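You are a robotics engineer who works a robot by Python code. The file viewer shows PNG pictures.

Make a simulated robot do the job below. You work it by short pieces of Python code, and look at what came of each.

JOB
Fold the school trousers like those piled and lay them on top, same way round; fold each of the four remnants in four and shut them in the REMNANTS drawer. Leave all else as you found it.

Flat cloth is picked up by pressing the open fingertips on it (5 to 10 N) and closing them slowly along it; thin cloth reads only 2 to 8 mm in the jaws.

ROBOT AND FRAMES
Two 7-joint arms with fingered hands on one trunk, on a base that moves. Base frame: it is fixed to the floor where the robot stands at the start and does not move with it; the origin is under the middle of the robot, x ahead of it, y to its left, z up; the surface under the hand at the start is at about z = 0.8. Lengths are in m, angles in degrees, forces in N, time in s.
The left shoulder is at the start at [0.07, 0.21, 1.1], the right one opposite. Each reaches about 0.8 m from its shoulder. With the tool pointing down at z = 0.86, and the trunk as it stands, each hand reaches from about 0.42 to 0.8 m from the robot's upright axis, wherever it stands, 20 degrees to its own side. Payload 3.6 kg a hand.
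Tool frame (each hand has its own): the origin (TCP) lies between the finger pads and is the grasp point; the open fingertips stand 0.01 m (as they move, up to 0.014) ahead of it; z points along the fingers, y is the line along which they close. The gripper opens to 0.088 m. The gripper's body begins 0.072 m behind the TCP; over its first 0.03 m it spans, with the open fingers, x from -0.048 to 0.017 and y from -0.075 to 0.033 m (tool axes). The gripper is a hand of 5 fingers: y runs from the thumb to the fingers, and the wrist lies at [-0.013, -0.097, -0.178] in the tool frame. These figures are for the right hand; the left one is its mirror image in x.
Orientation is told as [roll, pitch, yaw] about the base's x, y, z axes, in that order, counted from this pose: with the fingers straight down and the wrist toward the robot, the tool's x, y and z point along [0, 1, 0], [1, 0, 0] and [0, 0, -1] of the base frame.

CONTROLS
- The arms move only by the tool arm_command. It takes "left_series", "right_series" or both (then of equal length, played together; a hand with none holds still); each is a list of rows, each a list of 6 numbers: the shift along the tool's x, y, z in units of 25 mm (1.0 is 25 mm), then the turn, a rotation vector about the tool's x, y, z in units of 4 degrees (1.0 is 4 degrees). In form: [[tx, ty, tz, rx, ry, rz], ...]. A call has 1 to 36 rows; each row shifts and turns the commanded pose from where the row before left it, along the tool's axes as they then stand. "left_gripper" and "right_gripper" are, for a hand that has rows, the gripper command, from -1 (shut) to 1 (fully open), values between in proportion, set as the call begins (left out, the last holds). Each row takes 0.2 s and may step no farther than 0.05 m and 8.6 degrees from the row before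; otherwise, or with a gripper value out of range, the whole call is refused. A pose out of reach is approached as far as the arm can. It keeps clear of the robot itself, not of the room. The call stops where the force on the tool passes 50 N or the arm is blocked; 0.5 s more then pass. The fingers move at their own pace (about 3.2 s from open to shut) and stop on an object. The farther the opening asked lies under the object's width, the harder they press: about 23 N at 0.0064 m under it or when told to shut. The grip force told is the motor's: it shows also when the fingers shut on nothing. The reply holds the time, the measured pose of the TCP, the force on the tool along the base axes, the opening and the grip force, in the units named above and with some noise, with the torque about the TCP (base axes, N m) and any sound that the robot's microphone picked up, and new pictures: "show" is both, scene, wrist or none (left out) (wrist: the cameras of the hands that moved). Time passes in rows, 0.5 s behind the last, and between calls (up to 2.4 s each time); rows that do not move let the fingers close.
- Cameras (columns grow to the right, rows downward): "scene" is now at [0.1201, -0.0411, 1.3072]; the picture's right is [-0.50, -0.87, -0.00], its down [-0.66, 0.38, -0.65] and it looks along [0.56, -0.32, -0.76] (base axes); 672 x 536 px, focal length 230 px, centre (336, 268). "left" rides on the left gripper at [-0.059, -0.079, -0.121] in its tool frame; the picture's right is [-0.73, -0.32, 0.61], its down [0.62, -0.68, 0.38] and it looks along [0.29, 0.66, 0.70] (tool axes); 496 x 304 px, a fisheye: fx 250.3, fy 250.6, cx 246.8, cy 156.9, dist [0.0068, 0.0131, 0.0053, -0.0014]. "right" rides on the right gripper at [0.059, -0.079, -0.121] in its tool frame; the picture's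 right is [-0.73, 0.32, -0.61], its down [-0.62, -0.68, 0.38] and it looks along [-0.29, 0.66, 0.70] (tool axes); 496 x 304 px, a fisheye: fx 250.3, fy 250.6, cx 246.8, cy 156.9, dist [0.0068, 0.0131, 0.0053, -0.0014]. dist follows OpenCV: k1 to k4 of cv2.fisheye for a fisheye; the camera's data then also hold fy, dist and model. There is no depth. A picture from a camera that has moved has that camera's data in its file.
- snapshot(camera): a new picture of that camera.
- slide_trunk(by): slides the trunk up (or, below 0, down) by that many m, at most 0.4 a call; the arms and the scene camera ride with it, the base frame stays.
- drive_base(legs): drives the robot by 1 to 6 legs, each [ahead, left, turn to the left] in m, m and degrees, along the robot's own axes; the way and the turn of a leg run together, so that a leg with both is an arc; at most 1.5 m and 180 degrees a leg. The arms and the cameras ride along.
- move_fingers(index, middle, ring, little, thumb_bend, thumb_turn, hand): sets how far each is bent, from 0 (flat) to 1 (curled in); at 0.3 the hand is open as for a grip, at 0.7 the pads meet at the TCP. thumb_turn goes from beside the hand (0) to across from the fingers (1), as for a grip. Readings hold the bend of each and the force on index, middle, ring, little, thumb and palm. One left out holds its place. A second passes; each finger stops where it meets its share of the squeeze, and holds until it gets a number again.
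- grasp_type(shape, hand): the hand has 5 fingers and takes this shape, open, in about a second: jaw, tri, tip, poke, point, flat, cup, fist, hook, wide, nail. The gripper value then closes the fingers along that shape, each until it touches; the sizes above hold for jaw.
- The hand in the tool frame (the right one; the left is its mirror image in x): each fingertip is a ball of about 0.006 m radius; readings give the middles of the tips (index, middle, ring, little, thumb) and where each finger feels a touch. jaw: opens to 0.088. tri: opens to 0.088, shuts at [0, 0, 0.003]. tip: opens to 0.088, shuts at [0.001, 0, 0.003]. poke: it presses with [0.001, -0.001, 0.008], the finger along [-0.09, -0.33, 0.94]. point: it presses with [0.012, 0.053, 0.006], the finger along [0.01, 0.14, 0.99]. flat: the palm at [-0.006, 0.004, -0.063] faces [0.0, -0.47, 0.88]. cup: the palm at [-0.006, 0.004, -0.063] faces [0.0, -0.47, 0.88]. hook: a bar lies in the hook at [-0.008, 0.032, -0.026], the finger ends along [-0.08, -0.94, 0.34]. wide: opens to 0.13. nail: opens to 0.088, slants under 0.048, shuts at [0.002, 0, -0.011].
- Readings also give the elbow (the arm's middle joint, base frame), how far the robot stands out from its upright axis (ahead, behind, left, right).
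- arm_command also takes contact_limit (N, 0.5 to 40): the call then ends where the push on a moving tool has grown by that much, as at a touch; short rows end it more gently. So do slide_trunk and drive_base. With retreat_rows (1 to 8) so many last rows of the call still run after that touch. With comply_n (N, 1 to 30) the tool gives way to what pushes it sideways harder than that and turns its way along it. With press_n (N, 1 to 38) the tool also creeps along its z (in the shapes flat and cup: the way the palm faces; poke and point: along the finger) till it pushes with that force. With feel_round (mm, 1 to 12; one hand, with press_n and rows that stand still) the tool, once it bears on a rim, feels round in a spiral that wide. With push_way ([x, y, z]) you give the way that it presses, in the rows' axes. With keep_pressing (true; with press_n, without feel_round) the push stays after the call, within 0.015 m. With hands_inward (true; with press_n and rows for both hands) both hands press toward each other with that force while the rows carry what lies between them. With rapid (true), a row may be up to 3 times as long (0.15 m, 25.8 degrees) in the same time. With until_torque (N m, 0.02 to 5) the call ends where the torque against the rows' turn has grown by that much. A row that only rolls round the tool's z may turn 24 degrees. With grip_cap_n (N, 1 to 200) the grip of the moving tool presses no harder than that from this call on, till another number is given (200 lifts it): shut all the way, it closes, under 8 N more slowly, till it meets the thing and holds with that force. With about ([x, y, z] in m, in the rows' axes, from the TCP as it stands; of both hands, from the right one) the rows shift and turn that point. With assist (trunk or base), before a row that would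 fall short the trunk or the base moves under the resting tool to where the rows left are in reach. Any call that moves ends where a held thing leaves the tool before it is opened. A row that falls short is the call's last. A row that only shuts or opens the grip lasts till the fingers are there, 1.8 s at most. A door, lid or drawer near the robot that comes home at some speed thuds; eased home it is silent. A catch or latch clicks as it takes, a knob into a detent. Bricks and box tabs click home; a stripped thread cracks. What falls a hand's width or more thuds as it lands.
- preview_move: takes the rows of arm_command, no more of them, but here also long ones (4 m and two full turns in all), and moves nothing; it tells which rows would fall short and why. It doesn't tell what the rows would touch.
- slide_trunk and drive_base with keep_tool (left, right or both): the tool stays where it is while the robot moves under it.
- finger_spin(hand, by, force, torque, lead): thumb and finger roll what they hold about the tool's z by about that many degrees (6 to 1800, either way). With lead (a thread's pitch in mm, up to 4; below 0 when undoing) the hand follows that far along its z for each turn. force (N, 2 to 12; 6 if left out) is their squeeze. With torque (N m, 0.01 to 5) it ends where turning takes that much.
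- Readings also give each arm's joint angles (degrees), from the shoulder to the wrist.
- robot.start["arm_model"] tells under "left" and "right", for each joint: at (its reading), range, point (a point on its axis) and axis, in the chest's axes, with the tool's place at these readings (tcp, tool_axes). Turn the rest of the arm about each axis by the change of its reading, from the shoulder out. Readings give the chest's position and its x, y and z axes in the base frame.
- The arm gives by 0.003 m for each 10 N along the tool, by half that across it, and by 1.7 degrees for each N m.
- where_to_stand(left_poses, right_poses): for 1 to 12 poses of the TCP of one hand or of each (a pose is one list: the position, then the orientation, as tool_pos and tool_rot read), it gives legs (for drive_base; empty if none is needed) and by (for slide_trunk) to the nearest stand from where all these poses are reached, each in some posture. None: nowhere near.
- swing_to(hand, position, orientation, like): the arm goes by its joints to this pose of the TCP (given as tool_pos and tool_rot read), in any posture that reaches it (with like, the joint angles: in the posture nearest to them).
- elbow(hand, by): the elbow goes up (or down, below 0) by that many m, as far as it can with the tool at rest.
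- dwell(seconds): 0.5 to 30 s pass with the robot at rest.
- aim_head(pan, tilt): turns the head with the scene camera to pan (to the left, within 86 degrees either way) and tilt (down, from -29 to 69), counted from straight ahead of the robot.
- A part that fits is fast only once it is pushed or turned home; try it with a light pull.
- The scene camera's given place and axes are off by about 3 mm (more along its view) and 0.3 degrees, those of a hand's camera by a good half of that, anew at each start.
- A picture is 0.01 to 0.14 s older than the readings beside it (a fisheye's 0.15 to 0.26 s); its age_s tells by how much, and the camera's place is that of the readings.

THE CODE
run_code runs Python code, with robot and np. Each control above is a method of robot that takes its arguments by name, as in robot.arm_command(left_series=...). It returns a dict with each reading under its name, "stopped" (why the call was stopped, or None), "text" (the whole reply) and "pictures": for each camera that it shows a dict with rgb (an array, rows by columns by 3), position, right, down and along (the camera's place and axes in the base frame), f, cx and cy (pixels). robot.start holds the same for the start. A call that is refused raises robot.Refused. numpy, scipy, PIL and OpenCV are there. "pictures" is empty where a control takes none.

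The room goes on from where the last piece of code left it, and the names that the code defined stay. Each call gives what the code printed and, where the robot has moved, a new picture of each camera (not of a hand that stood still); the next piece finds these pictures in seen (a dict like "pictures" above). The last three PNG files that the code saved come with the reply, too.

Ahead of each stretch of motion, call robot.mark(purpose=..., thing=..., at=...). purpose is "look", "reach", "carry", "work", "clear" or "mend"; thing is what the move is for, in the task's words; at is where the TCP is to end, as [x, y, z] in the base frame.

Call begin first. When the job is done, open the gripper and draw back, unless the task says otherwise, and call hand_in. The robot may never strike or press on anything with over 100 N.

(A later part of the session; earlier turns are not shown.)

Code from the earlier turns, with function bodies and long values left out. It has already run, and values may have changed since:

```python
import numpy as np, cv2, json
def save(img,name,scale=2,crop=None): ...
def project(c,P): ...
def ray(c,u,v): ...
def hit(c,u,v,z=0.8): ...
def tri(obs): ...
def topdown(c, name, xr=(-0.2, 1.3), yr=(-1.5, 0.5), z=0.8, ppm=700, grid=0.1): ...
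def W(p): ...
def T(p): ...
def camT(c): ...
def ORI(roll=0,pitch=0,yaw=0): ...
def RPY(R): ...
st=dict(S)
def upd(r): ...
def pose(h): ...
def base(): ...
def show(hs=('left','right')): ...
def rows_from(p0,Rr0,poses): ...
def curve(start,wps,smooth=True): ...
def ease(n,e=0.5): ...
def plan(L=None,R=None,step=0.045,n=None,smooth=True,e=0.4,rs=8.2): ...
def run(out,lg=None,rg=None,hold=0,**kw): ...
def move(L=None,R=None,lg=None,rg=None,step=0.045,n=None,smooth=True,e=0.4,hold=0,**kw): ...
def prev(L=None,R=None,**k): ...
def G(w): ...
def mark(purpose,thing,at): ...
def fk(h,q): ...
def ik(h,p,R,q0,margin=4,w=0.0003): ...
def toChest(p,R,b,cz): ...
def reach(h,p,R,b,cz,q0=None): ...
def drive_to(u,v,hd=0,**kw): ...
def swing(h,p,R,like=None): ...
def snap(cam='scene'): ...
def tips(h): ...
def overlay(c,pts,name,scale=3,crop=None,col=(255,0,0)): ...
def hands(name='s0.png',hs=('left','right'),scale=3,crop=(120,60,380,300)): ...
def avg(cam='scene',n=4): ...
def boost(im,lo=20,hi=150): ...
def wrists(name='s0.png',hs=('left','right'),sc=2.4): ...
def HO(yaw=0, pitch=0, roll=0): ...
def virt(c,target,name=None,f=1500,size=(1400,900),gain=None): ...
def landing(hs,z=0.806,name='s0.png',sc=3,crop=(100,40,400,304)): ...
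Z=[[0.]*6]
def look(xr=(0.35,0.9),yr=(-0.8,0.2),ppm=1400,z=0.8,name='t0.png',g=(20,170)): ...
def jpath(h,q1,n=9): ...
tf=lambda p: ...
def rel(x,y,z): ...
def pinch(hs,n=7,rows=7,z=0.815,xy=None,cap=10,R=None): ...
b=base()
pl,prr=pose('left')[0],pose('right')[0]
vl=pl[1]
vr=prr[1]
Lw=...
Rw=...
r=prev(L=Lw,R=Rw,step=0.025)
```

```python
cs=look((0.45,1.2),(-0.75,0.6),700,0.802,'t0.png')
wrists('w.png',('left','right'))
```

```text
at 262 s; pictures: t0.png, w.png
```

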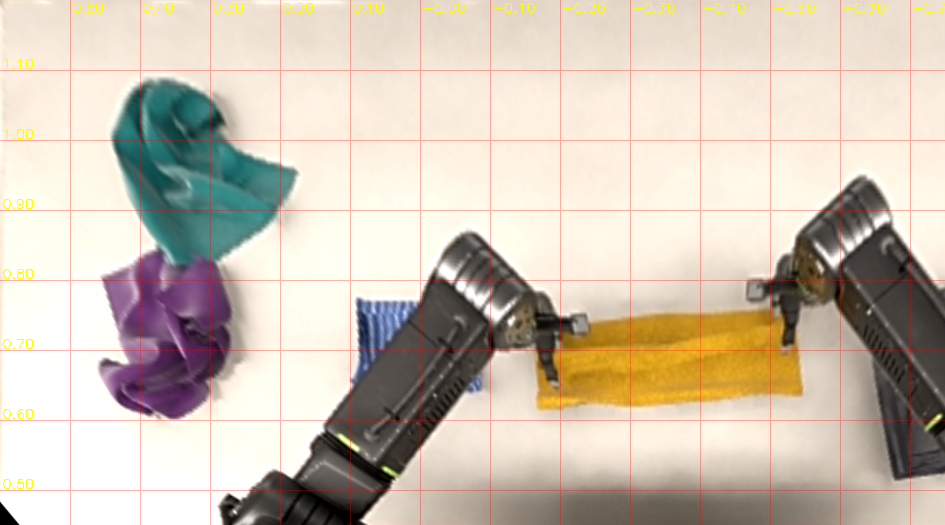

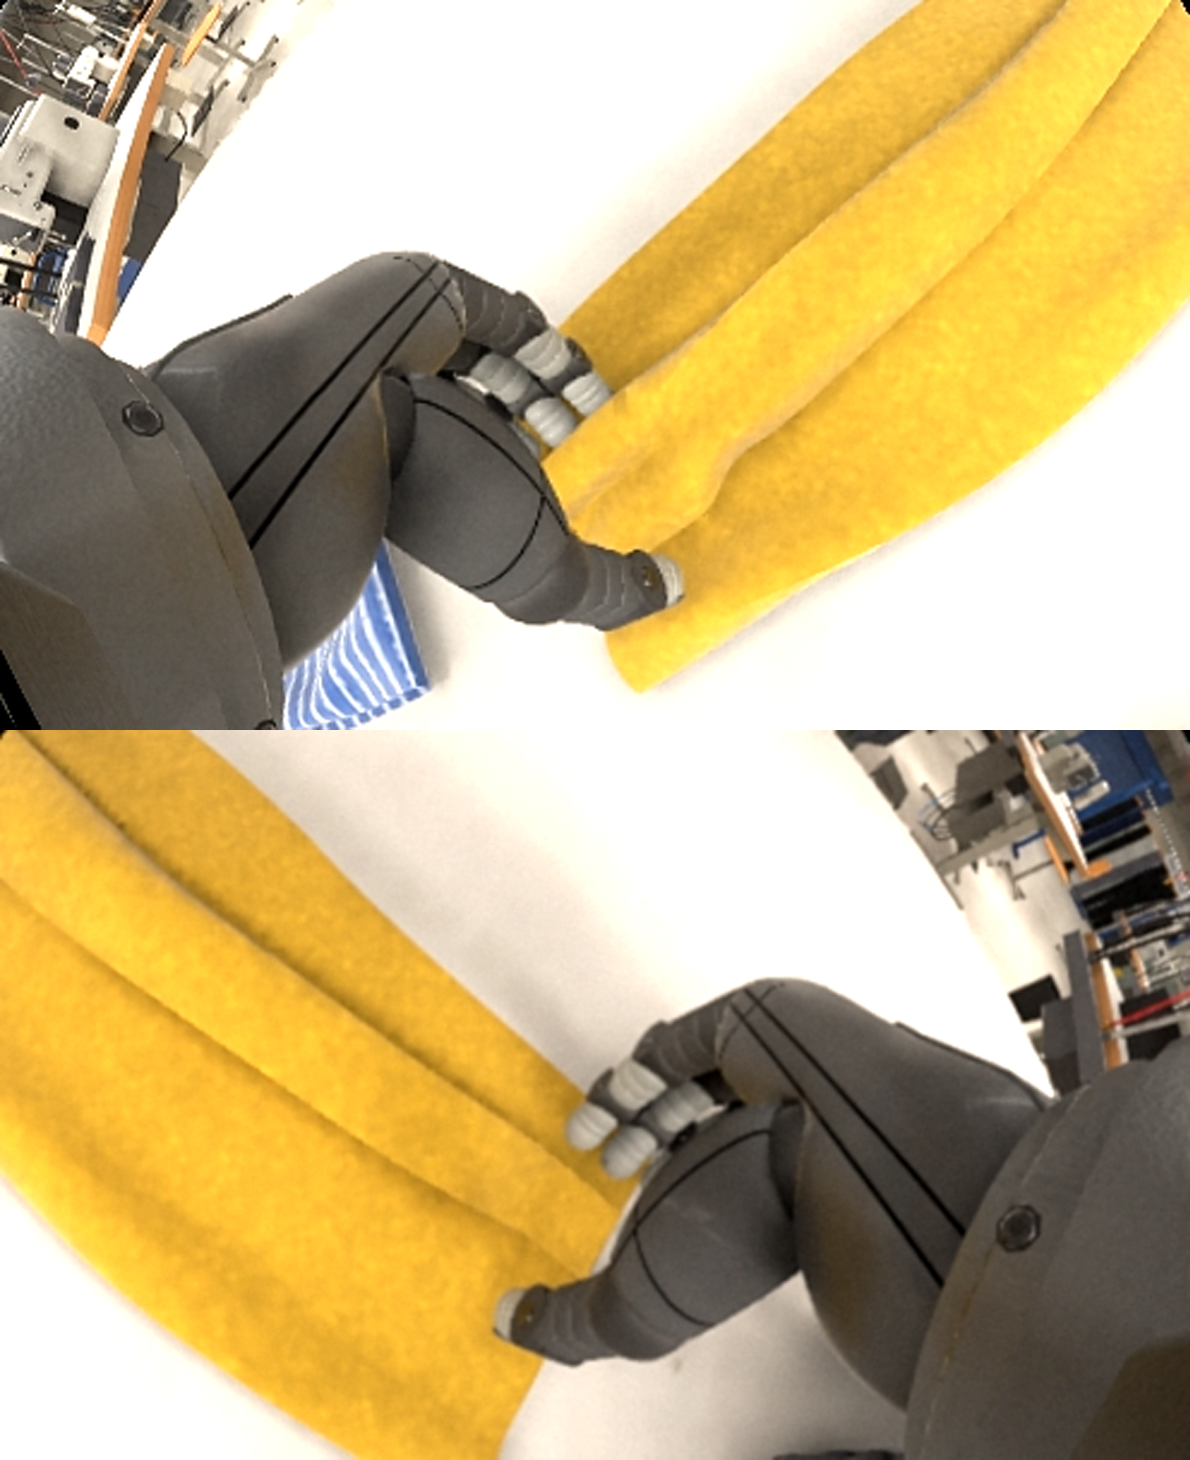

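```python
mark('work','yellow remnant: smooth the flap over',(0.77,-0.2,0.82))
L=[((0.668,-0.203,0.820),HO(5,-2)),((0.71,-0.201,0.8205),HO(5,-8)),((0.765,-0.196,0.821),HO(5,-10))]
R=[((0.712,-0.505,0.820),HO(5,-2)),((0.748,-0.501,0.8205),HO(5,-8)),((0.795,-0.497,0.821),HO(5,-10))]
r=prev(L,R,step=0.015); print(r['text'][:300])
if 'every row' in r['text']:
    move(L=L,R=R,step=0.015); show(('left','right'))
    wrists('w.png')
    cs=look((0.5,0.95),(-0.7,0.0),1400,0.805,'t0.png')
```

```text
17 rows: every row is in reach
left fingertips at the last pose, as now bent (base frame): [[0.671, -0.468, 0.822], [0.675, -0.455, 0.822], [0.679, -0.442, 0.825], [0.683, -0.429, 0.836], [0.618, -0.448, 0.812]]
right fingertips at the last pose, as now bent (base frame): [[0.594, -0.75, 0.823], [0.59, -0.763, 0.823], [0.587, -0.777, 0.826], [0.583, -0.789, 0.836], [0.538, -0.739, 0.813]]
every row is in reach
left fingertips at the last pose, as now bent (base frame): [[0.671, -0.468, 0.822], [0.675, -0.455, 0.822], [0.679, -0.442, 0.825], [0.683, -0.429, 0.836], [0.618, -0.448, 0.812]]
right fingertips at the last pose, as now bent (base frame): [[0.594, -0.75, 0.823], [0.59, -0.76
t 266.4 stopped None base [ 0.136 -0.379 -0.351] chest z 1.2612
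  left [ 0.7651 -0.1958  0.8201] [ 0.5 -9.8  4.6] F [-0.5 -0.5  0.4] open 0.0436 grip 0.1 ff [0.0, 0.0, 0.0, 0.0, 0.1, 0.0] q [34.2, 25.0, -48.5, 73.3, 5.2, -49.2, 52.1]
  right [ 0.7945 -0.4967  0.8209] [ 0.  -9.7  5. ] F [-1.1 -0.8 -0.5] open 0.0448 grip 0.0 ff [0.0, 0.1, 0.0, 0.0, 0.1, 0.2] q [39.5, 15.5, -48.6, 61.1, 10.4, -42.2, 39.3]
at 266 s; pictures: scene, right, left, w.png, t0.png
```

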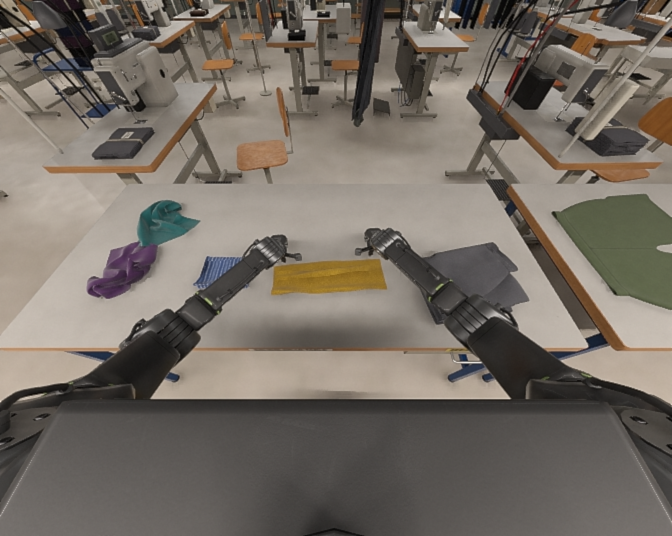

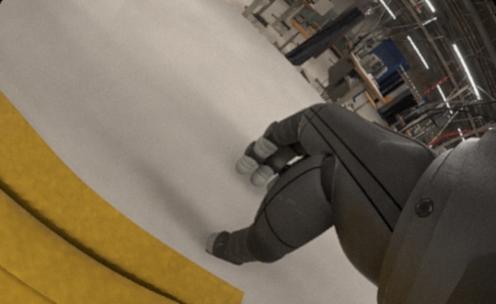

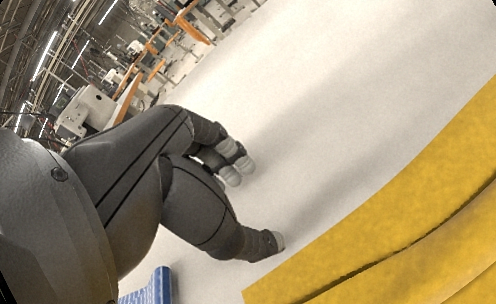

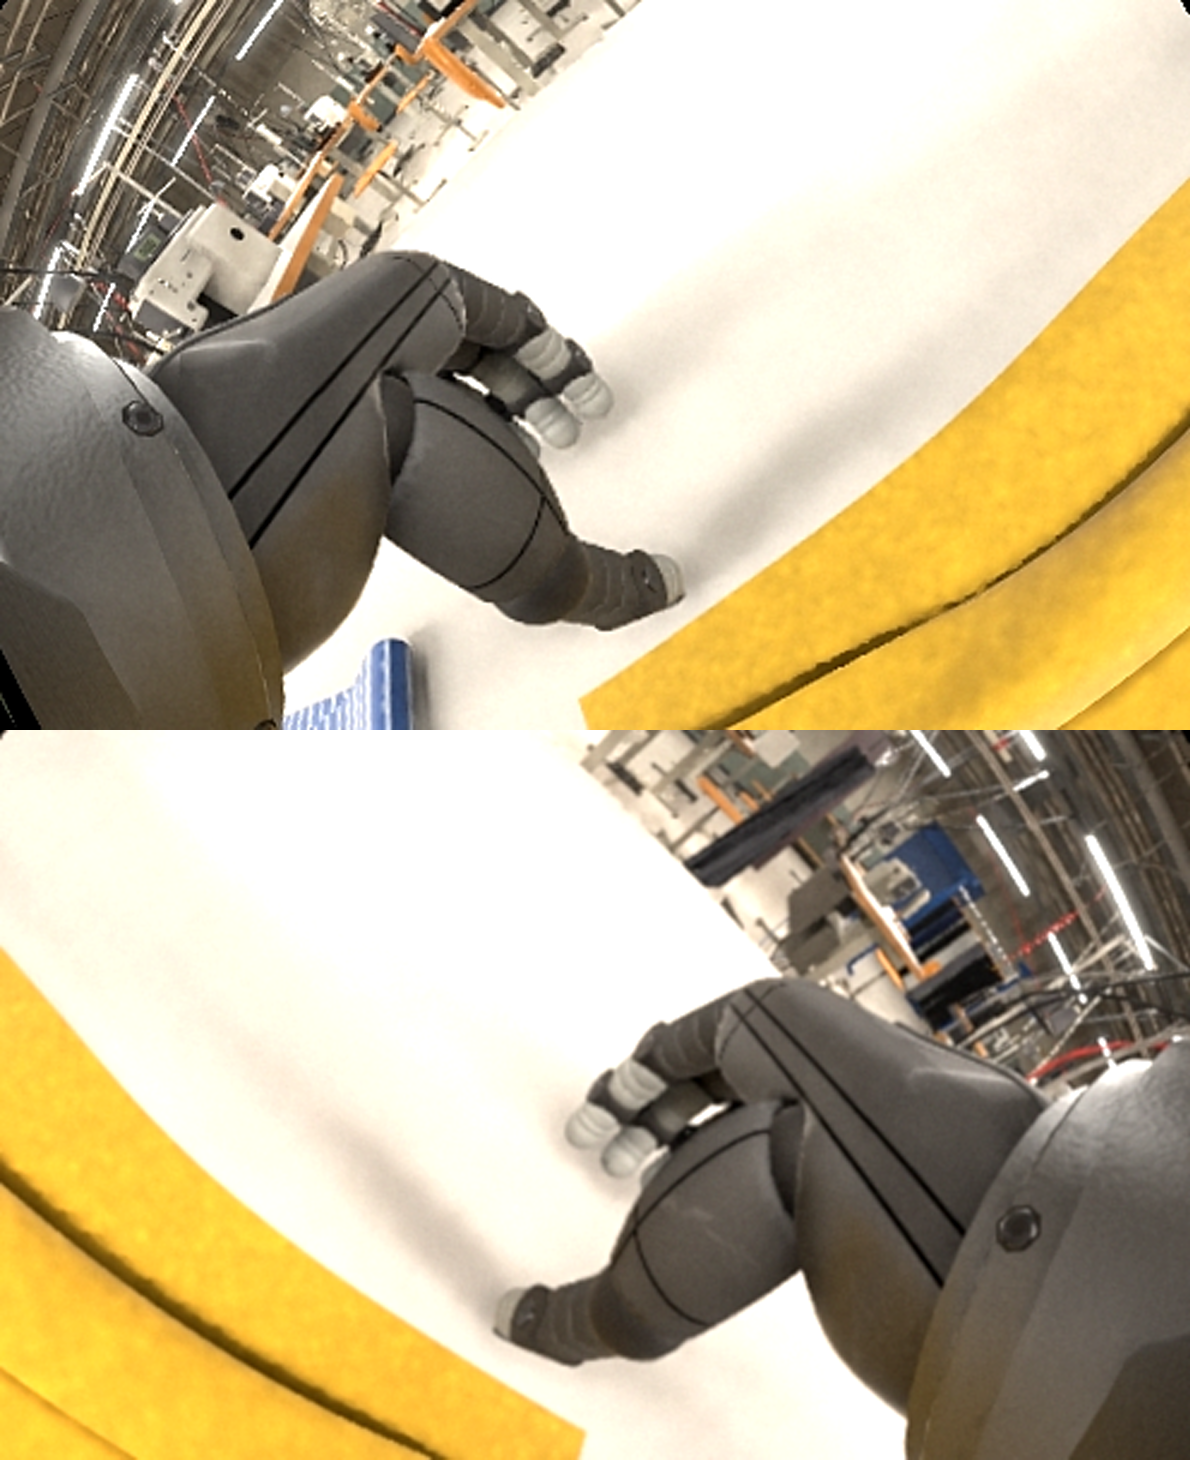

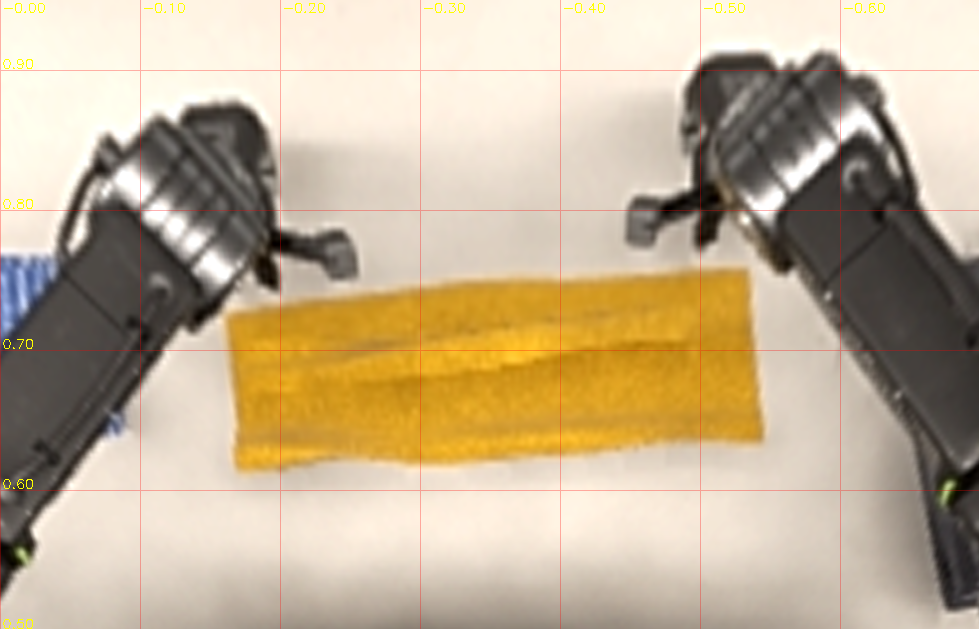

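```python
mark('mend','yellow remnant: unroll the flap',(0.665,-0.245,0.83))
L=[((0.74,-0.21,0.84),HO(5,-6)),((0.69,-0.238,0.842),HO(5,-1)),((0.664,-0.245,0.830),HO(5,0))]
R=[((0.77,-0.485,0.84),HO(5,-6)),((0.72,-0.457,0.842),HO(5,-1)),((0.692,-0.45,0.830),HO(5,0))]
r=prev(L,R,step=0.02); print(r['text'][:30])
if 'every row' in r['text']:
    move(L=L,R=R,step=0.02,lg=G(0.018),rg=G(0.018)); show(('left','right'))
    landing(('left','right'),0.808,'s0.png')
    cs=look((0.5,0.95),(-0.7,0.0),1400,0.808,'t0.png')
    tips('left');tips('right')
```

```text
8 rows: every row is in reach
left fingertips at the last pose, as now bent (base frame): [[0.559, -0.479, 0.827], [0.563, -0.465, 0.827], [0.567, -0.452, 0.83], [0.573, -0.44, 0.84], [0.505, -0.459, 0.827]]
right fingertips at the last pose, as now bent (base frame): [[0.515, -0.67, 0.827], [0.511, -0.683, 0.827], [0.508, -0.697, 0.83], [0.506, -0.71, 0.84], [0.458, -0.658, 0.827]]
every row is in reach
left fin
t 268.5 stopped None base [ 0.136 -0.379 -0.351] chest z 1.2621
  left [ 0.6642 -0.2457  0.8299] [-0.3 -0.1  5. ] F [0.3 0.6 0.7] open 0.0176 grip 0.1 ff [0.0, 0.0, 0.0, 0.0, 0.0, 0.0] q [26.7, 28.2, -50.1, 95.6, 8.1, -69.5, 56.1]
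  right [ 0.692  -0.4495  0.8304] [ 0.2 -0.3  4.8] F [ 0.1 -0.4  0.3] open 0.018 grip 0.0 ff [0.1, 0.1, 0.1, 0.1, 0.0, 0.1] q [31.4, 18.9, -51.2, 85.8, 9.7, -65.0, 45.8]
at 269 s; pictures: scene, right, left, s0.png, t0.png
```

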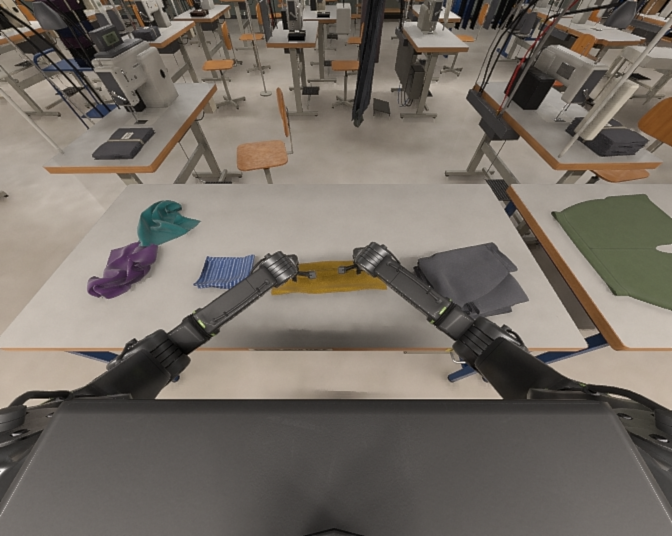

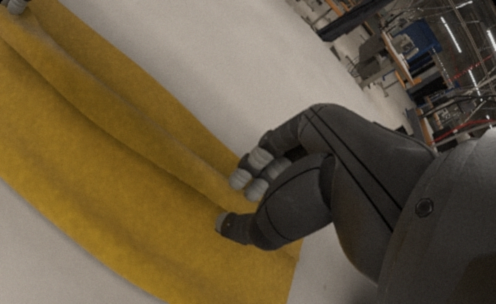

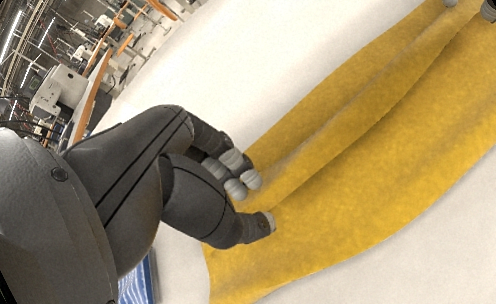

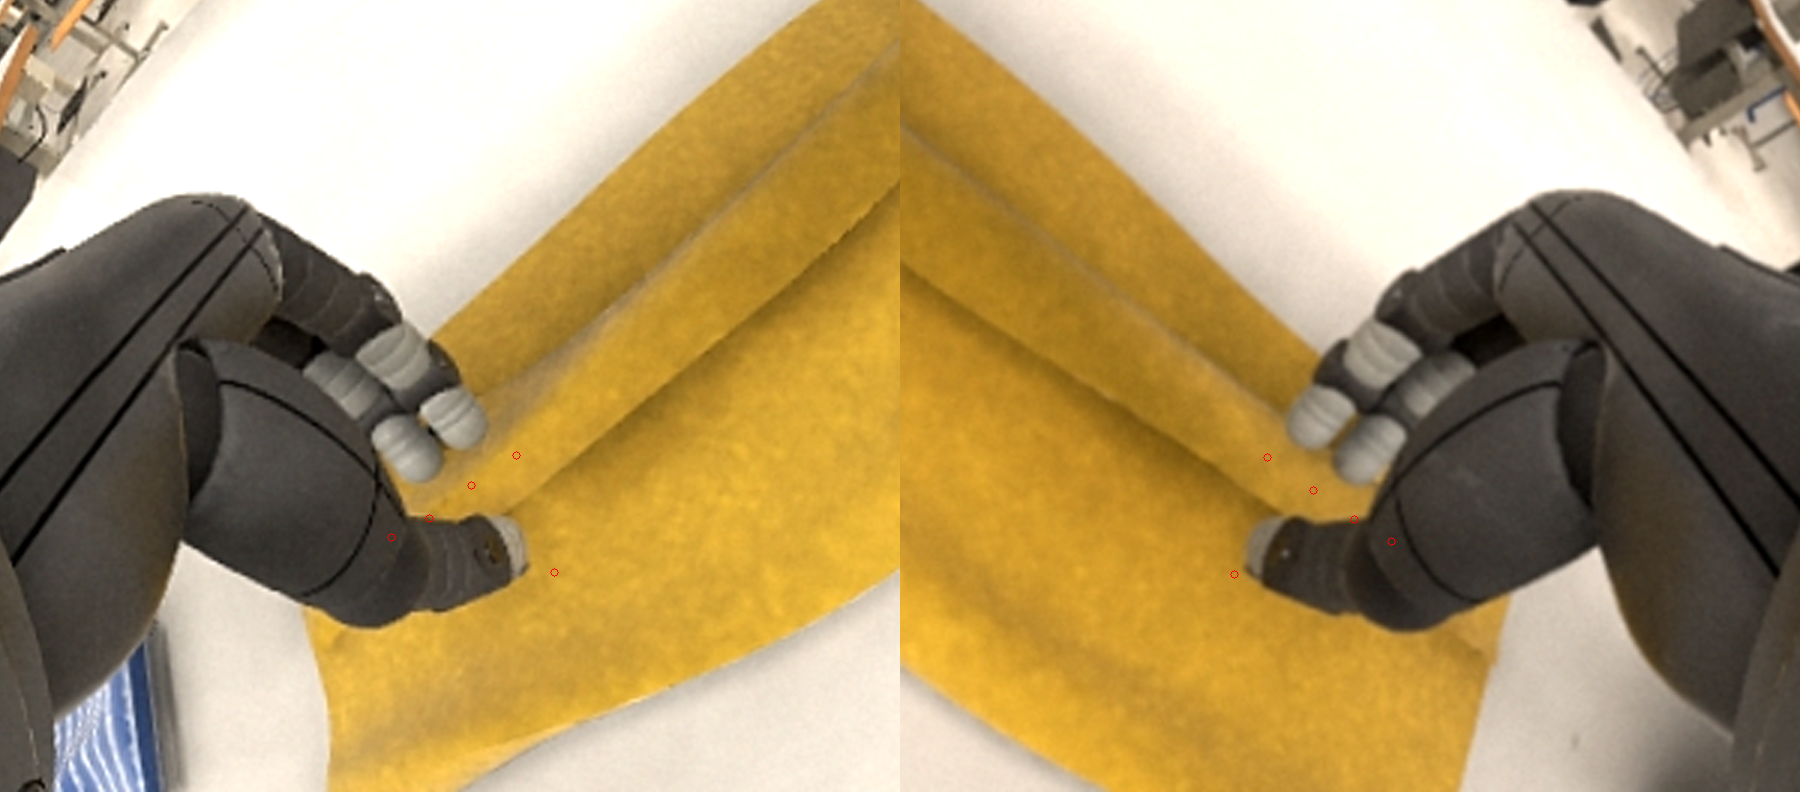

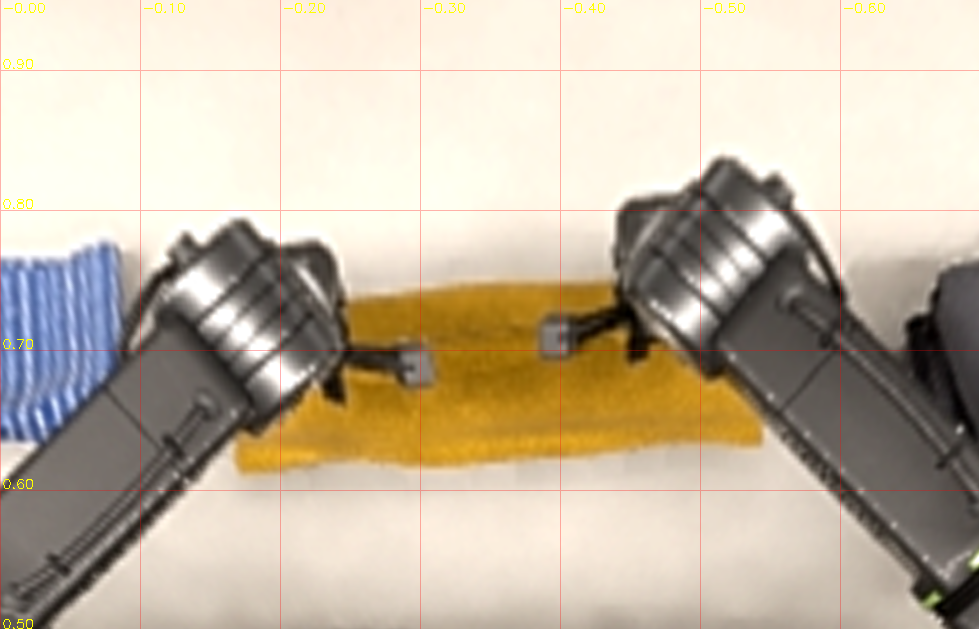

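```python
mark('mend','yellow remnant: unroll the flap',(0.69,-0.243,0.813))
move(L=[((0.664,-0.2455,0.815),HO(5,0))],R=[((0.692,-0.4495,0.815),HO(5,0))],step=0.008)
upd(robot.arm_command(left_series=Z*5,right_series=Z*5,press_n=3.5)); show(('left','right'))
row=[[0,0.0029/0.025,0,0,0,0]]*10
upd(robot.arm_command(left_series=row,right_series=row,left_gripper=G(0.072),right_gripper=G(0.072),press_n=3)); show(('left','right'))
wrists('w.png')
cs=look((0.5,0.95),(-0.7,0.0),1400,0.806,'t0.png')
```

```text
t 270.7 stopped None base [ 0.136 -0.379 -0.351] chest z 1.2621
  left [ 0.6641 -0.2452  0.8129] [0.2 0.  5. ] F [0.3 0.6 1.1] open 0.0176 grip 0.0 ff [0.1, 0.0, 0.0, 0.0, 0.1, 0.0] q [26.0, 27.2, -50.6, 92.7, 6.5, -67.3, 56.4]
  right [ 0.6918 -0.4496  0.8128] [0.2 0.2 4.8] F [-0.8 -0.2  1.1] open 0.018 grip 0.1 ff [0.1, 0.1, 0.1, 0.0, 0.1, 0.0] q [30.9, 18.0, -51.5, 82.4, 9.2, -62.4, 45.7]
t 273.4 stopped None base [ 0.136 -0.379 -0.351] chest z 1.2622
  left [ 0.6923 -0.2429  0.8114] [ 0.2 -0.2  5. ] F [-1.   0.1  2.5] open 0.0704 grip 0.1 ff [0.0, 0.0, 0.0, 0.0, 0.1, 0.0] q [29.5, 24.7, -50.1, 85.5, 8.3, -64.2, 53.7]
  right [ 0.7208 -0.4476  0.8118] [0.2 0.  4.8] F [-1.7 -0.1  3.5] open 0.0562 grip 0.8 ff [0.0, 0.0, 0.1, 0.0, 0.1, 0.0] q [34.7, 14.7, -51.0, 73.8, 10.8, -58.8, 43.1]
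at 274 s; pictures: scene, right, left, w.png, t0.png
```

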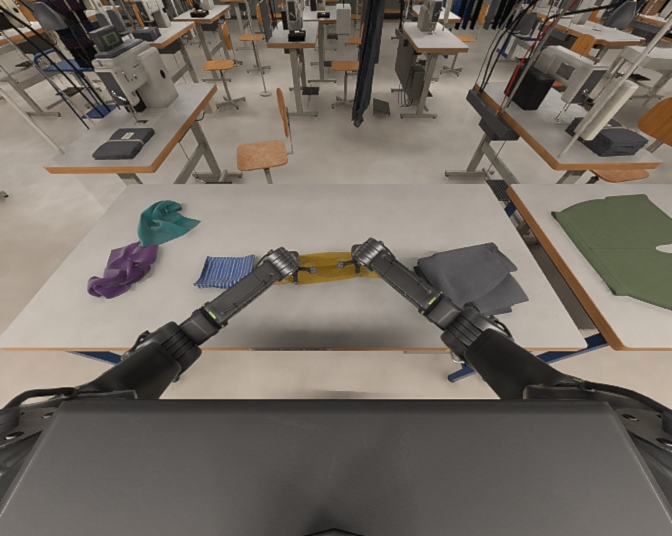

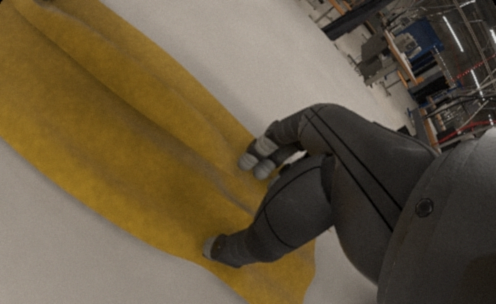

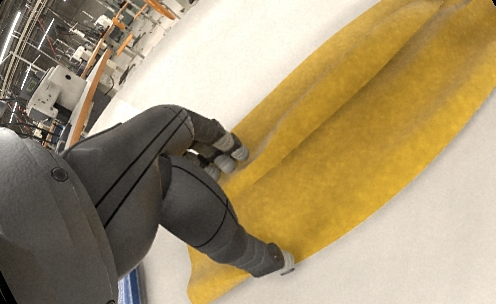

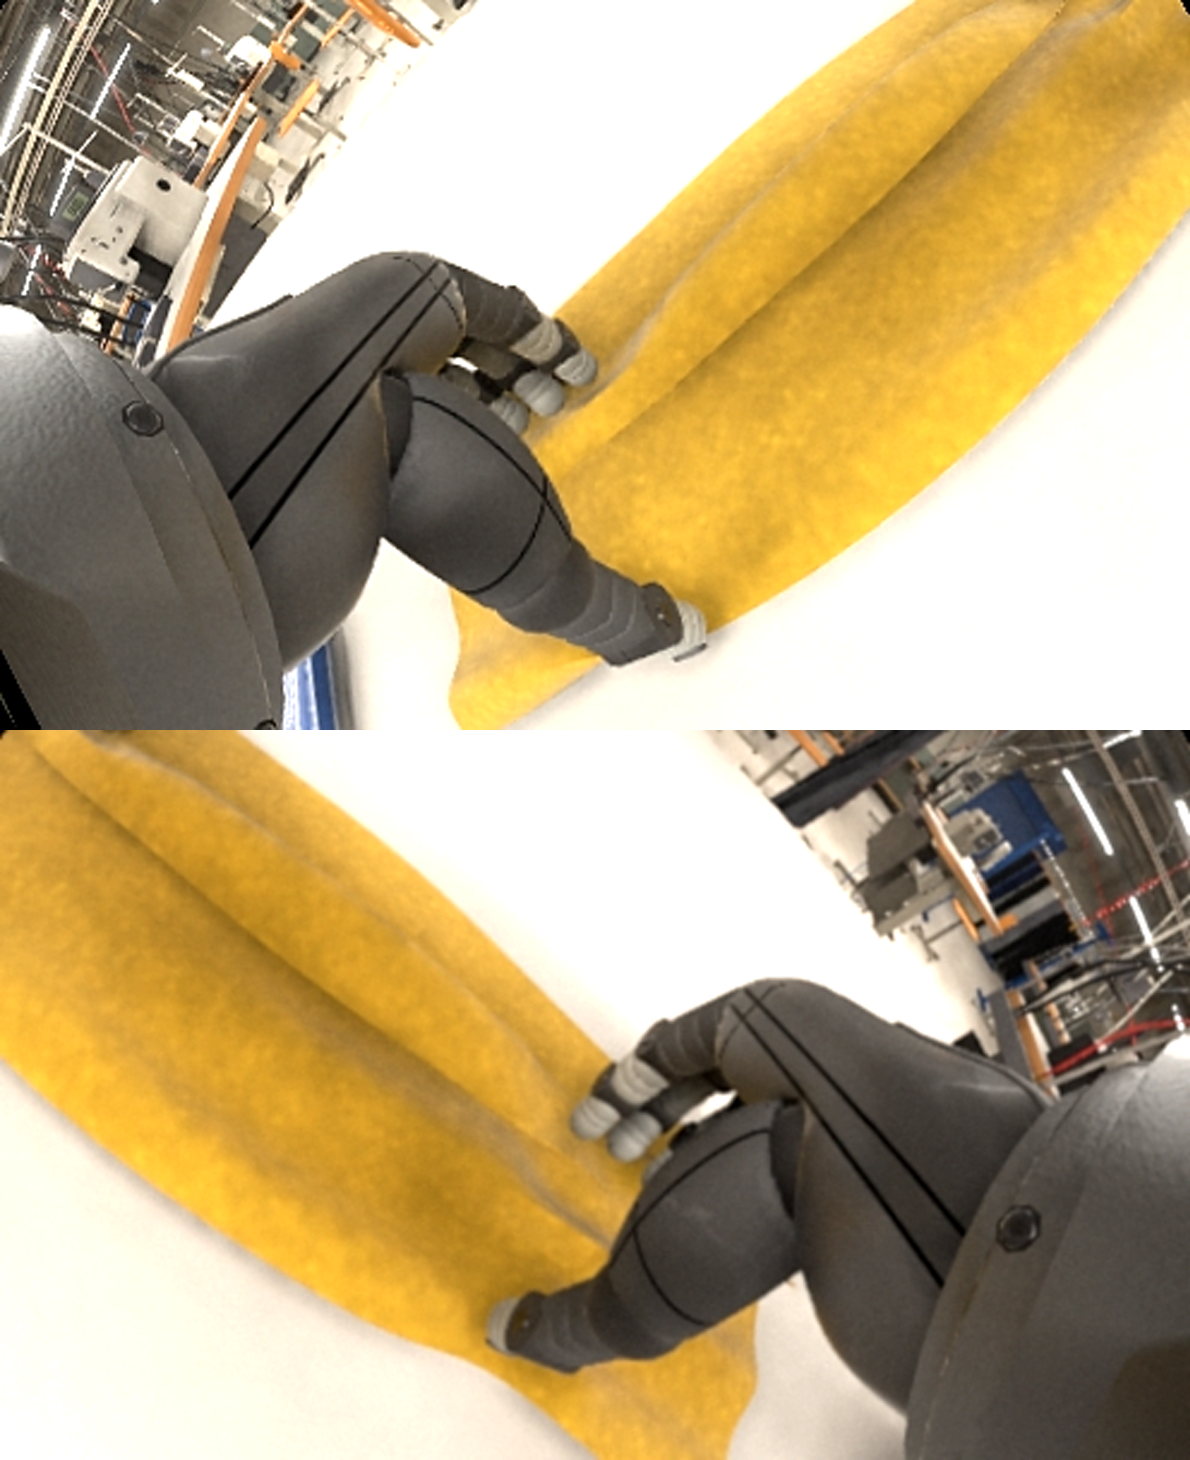

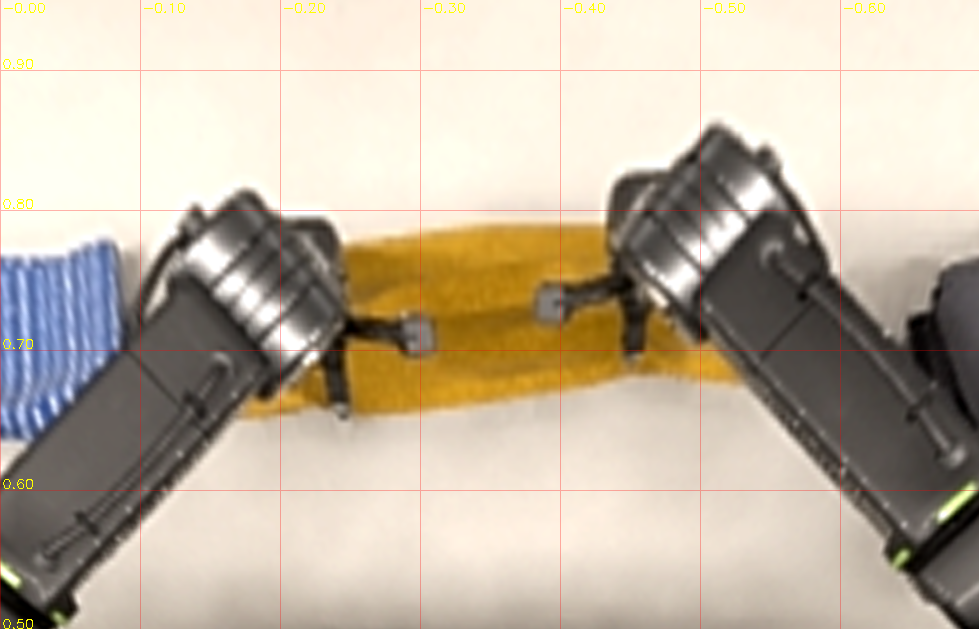

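```python
from PIL import Image
cl=avg('left');cr=avg('right')
a=virt(cl,np.array([0.735,-0.30,0.806]),None,f=1100,size=(1400,700))
b=virt(cr,np.array([0.75,-0.40,0.806]),None,f=1100,size=(1400,700))
print(type(a))
def getim(a): 
    return np.asarray(a['rgb'] if isinstance(a,dict) else a)
def st2(im):
    im=im.astype(float); m=im[...,0]; 
    return np.clip(im*255/np.percentile(m,97),0,255).astype(np.uint8)
Image.fromarray(np.vstack([st2(getim(a)),st2(getim(b))])).save('v.png')
print(st['left_fingertips'] if 'left_fingertips' in st else [k for k in st.keys()])
print(tips('left'));print(tips('right'))
```

```text
<class 'dict'>
[[-0.0051, 0.0415, 0.0031], [0.01, 0.0422, 0.0035], [0.0226, 0.0422, 0.001], [0.0355, 0.0403, -0.0123], [-0.0002, -0.0426, 0.0016]]
[[ 0.73408398 -0.24432987  0.8084271 ]
 [ 0.73345337 -0.22922546  0.80808225]
 [ 0.73233634 -0.2166839   0.81062621]
 [ 0.72926606 -0.20405161  0.82396444]
 [ 0.64987478 -0.24685638  0.80965062]]
[[ 0.75196322 -0.43999323  0.80781713]
 [ 0.75611935 -0.45349362  0.80876895]
 [ 0.75169857 -0.46763042  0.81232111]
 [ 0.75406374 -0.48131358  0.82207288]
 [ 0.68842447 -0.45050589  0.80889932]]
at 274 s; pictures: v.png
```

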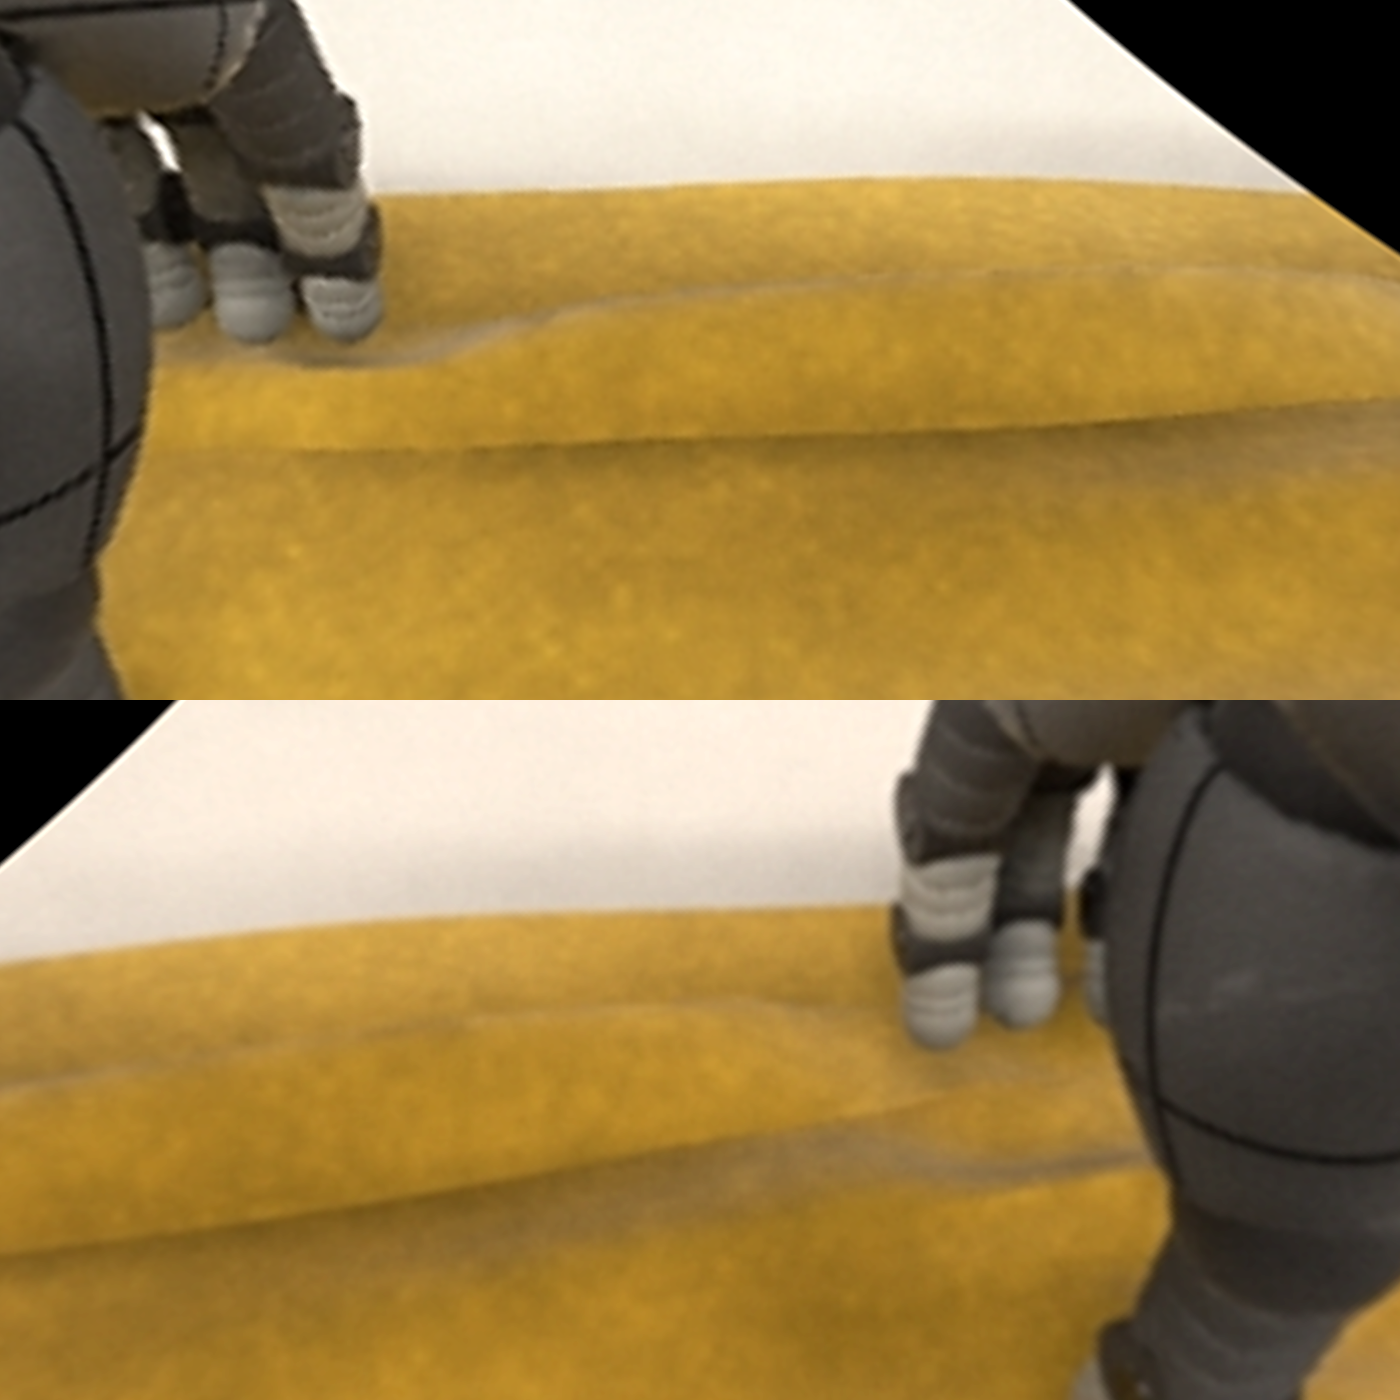

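```python
mark('mend','yellow remnant: fold edge, to let the flap fall open',(0.669,-0.205,0.835))
move(L=[((0.692,-0.243,0.828),HO(5,0))],R=[((0.72,-0.4476,0.828),HO(5,0))],step=0.01)
L=[((0.685,-0.228,0.842),HO(5,-1)),((0.668,-0.205,0.836),HO(5,-3))]
R=[((0.712,-0.47,0.842),HO(5,-1)),((0.694,-0.502,0.836),HO(5,-3))]
move(L=L,R=R,step=0.009,lg=G(0.03),rg=G(0.03)); show(('left','right'))
landing(('left','right'),0.803,'s0.png')
cs=look((0.5,0.95),(-0.7,0.0),1400,0.806,'t0.png')
```

```text
t 276.9 stopped None base [ 0.136 -0.379 -0.351] chest z 1.2621
  left [ 0.668  -0.2059  0.8373] [-0.2 -2.7  5.1] F [ 0.2 -0.2  0.8] open 0.0299 grip 0.1 ff [0.1, 0.0, 0.1, 0.1, 0.1, 0.0] q [24.3, 33.5, -46.9, 98.3, 8.7, -65.8, 54.7]
  right [ 0.6937 -0.502   0.8362] [-0.1 -2.7  4.8] F [-0.5  0.1  0. ] open 0.0293 grip 0.0 ff [0.0, 0.1, 0.1, 0.0, 0.1, 0.0] q [28.5, 26.1, -47.6, 90.5, 11.7, -61.5, 43.2]
at 277 s; pictures: scene, right, left, s0.png, t0.png
```

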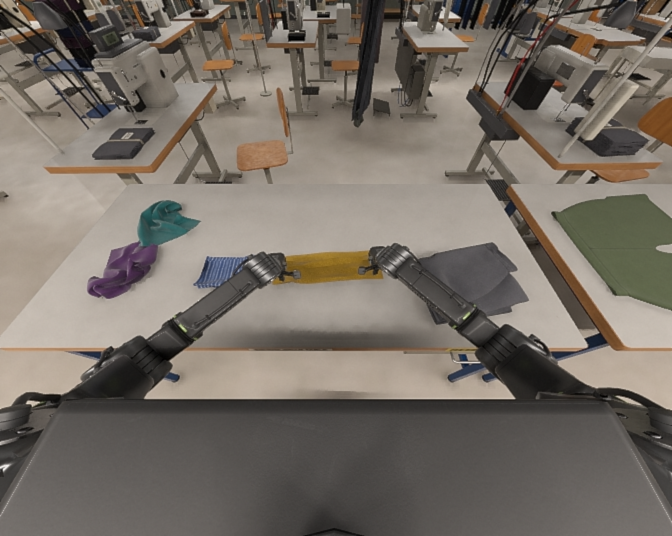

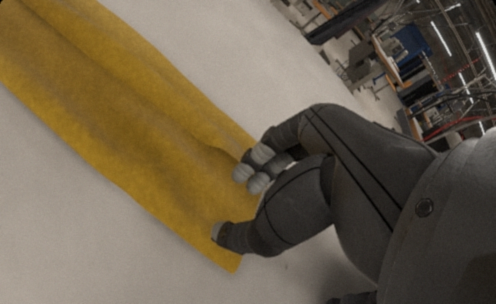

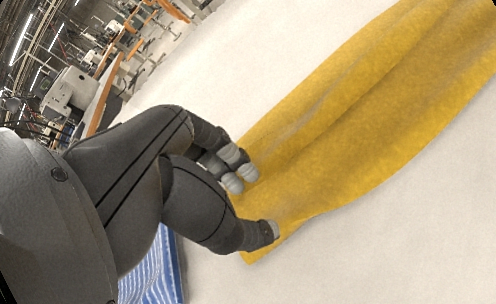

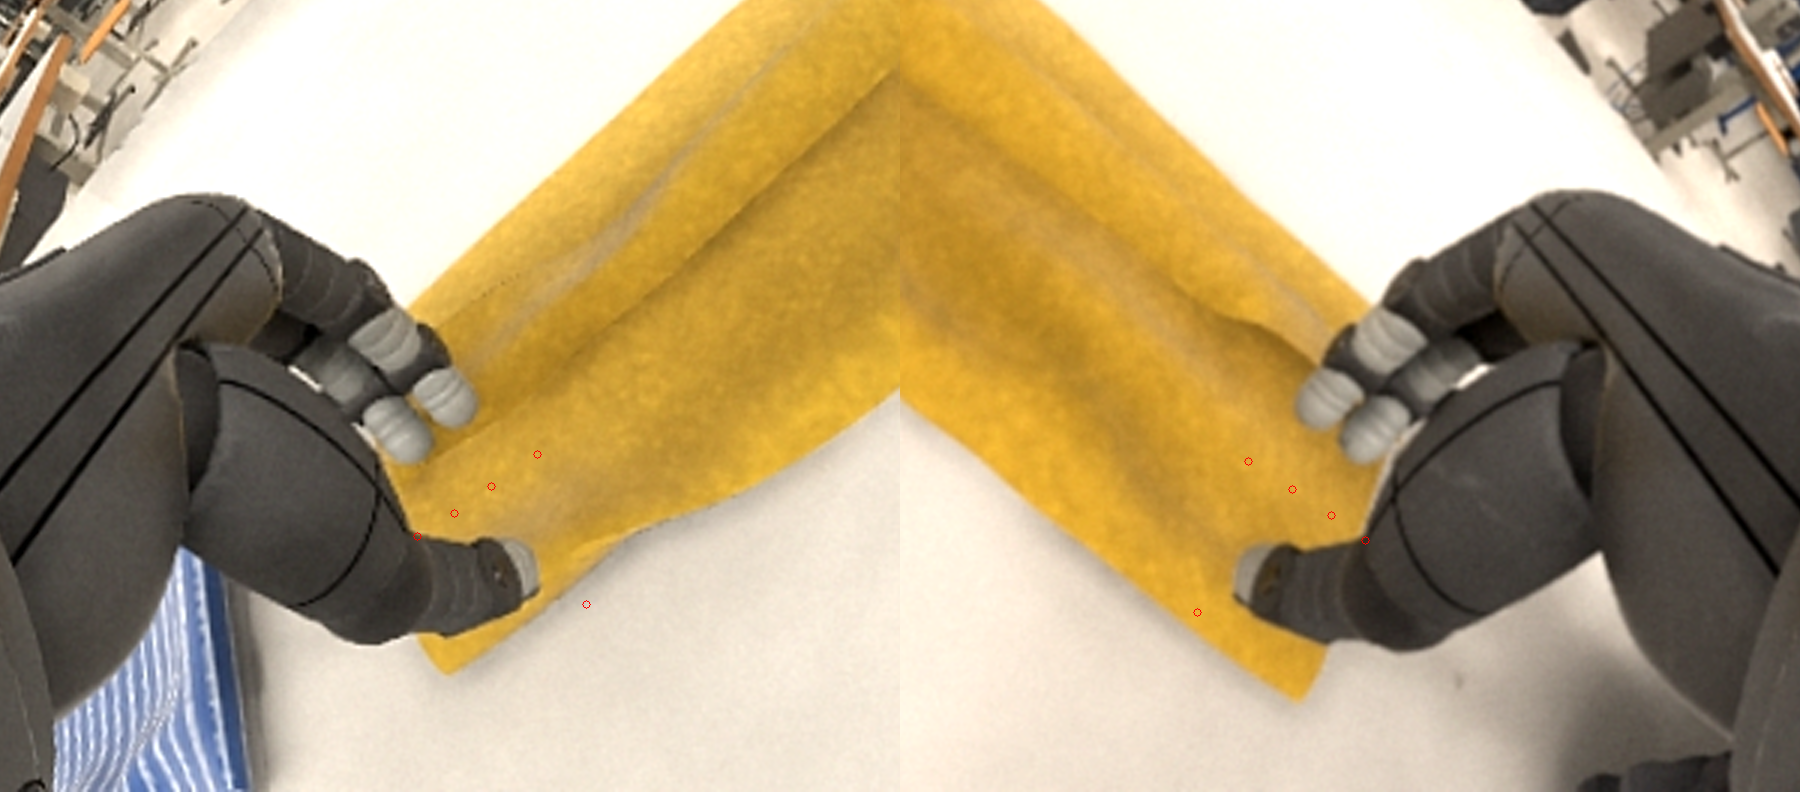

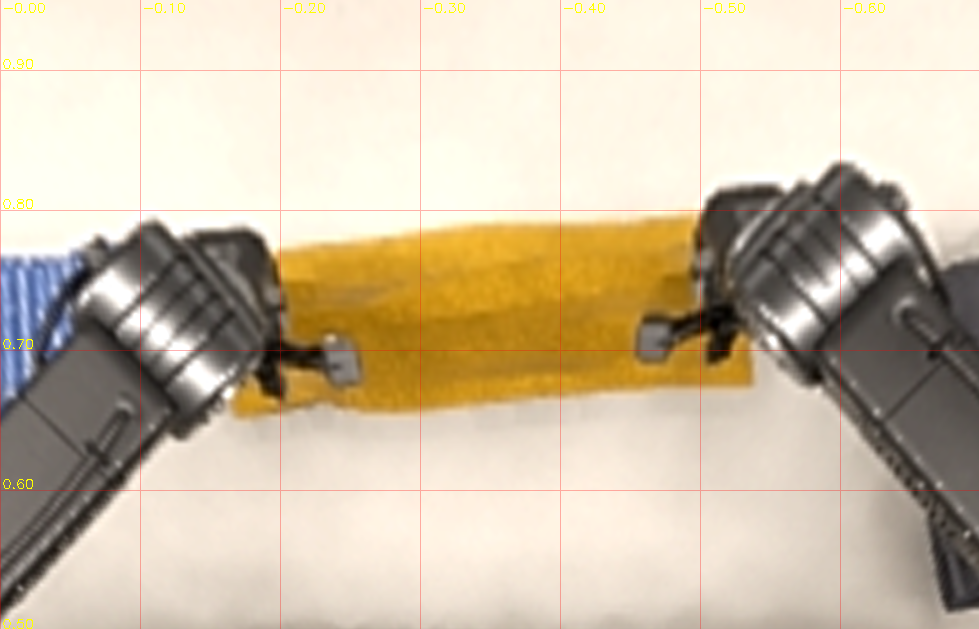

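```python
mark('mend','yellow remnant: fold edge, to let the flap fall open',(0.667,-0.205,0.812))
pinch(('left','right'),n=7,rows=7,z=0.815,xy={'left':(0.666,-0.205),'right':(0.681,-0.498)},cap=11)
show(('left','right'))
```

```text
shut left [ 0.6654 -0.2052  0.8112] [-0.5, -1.9, 6.2] 0.0 11.5 [[-0.0043, 0.003, 0.0042], [0.0099, 0.0018, 0.0031]] [0.0006, -0.0095, 0.0026]
shut right [ 0.6814 -0.4978  0.8119] [-0.9, 1.0, 7.5] 0.0 11.0 [[0.0055, 0.0003, 0.0031], [-0.0112, -0.0005, 0.0038]] [-0.0019, -0.0065, 0.0035]
t 282.6 stopped None base [ 0.136 -0.379 -0.251] chest z 1.2622
  left [ 0.6654 -0.2052  0.8112] [-0.2 -2.8  5. ] F [ 0.2 -2.   6.2] open 0.0 grip 11.5 ff [0.1, 0.1, 0.1, 0.0, 0.5, 0.0] q [22.8, 32.1, -47.3, 94.0, 6.5, -61.5, 55.3]
  right [ 0.6814 -0.4978  0.8119] [-0.1 -3.1  4.8] F [-1.2  0.6  7.5] open 0.0 grip 11.0 ff [0.0, 0.0, 0.0, 0.0, 0.8, 0.0] q [25.7, 25.2, -48.2, 88.8, 8.3, -58.3, 44.8]
at 283 s; pictures: scene, right, left
```

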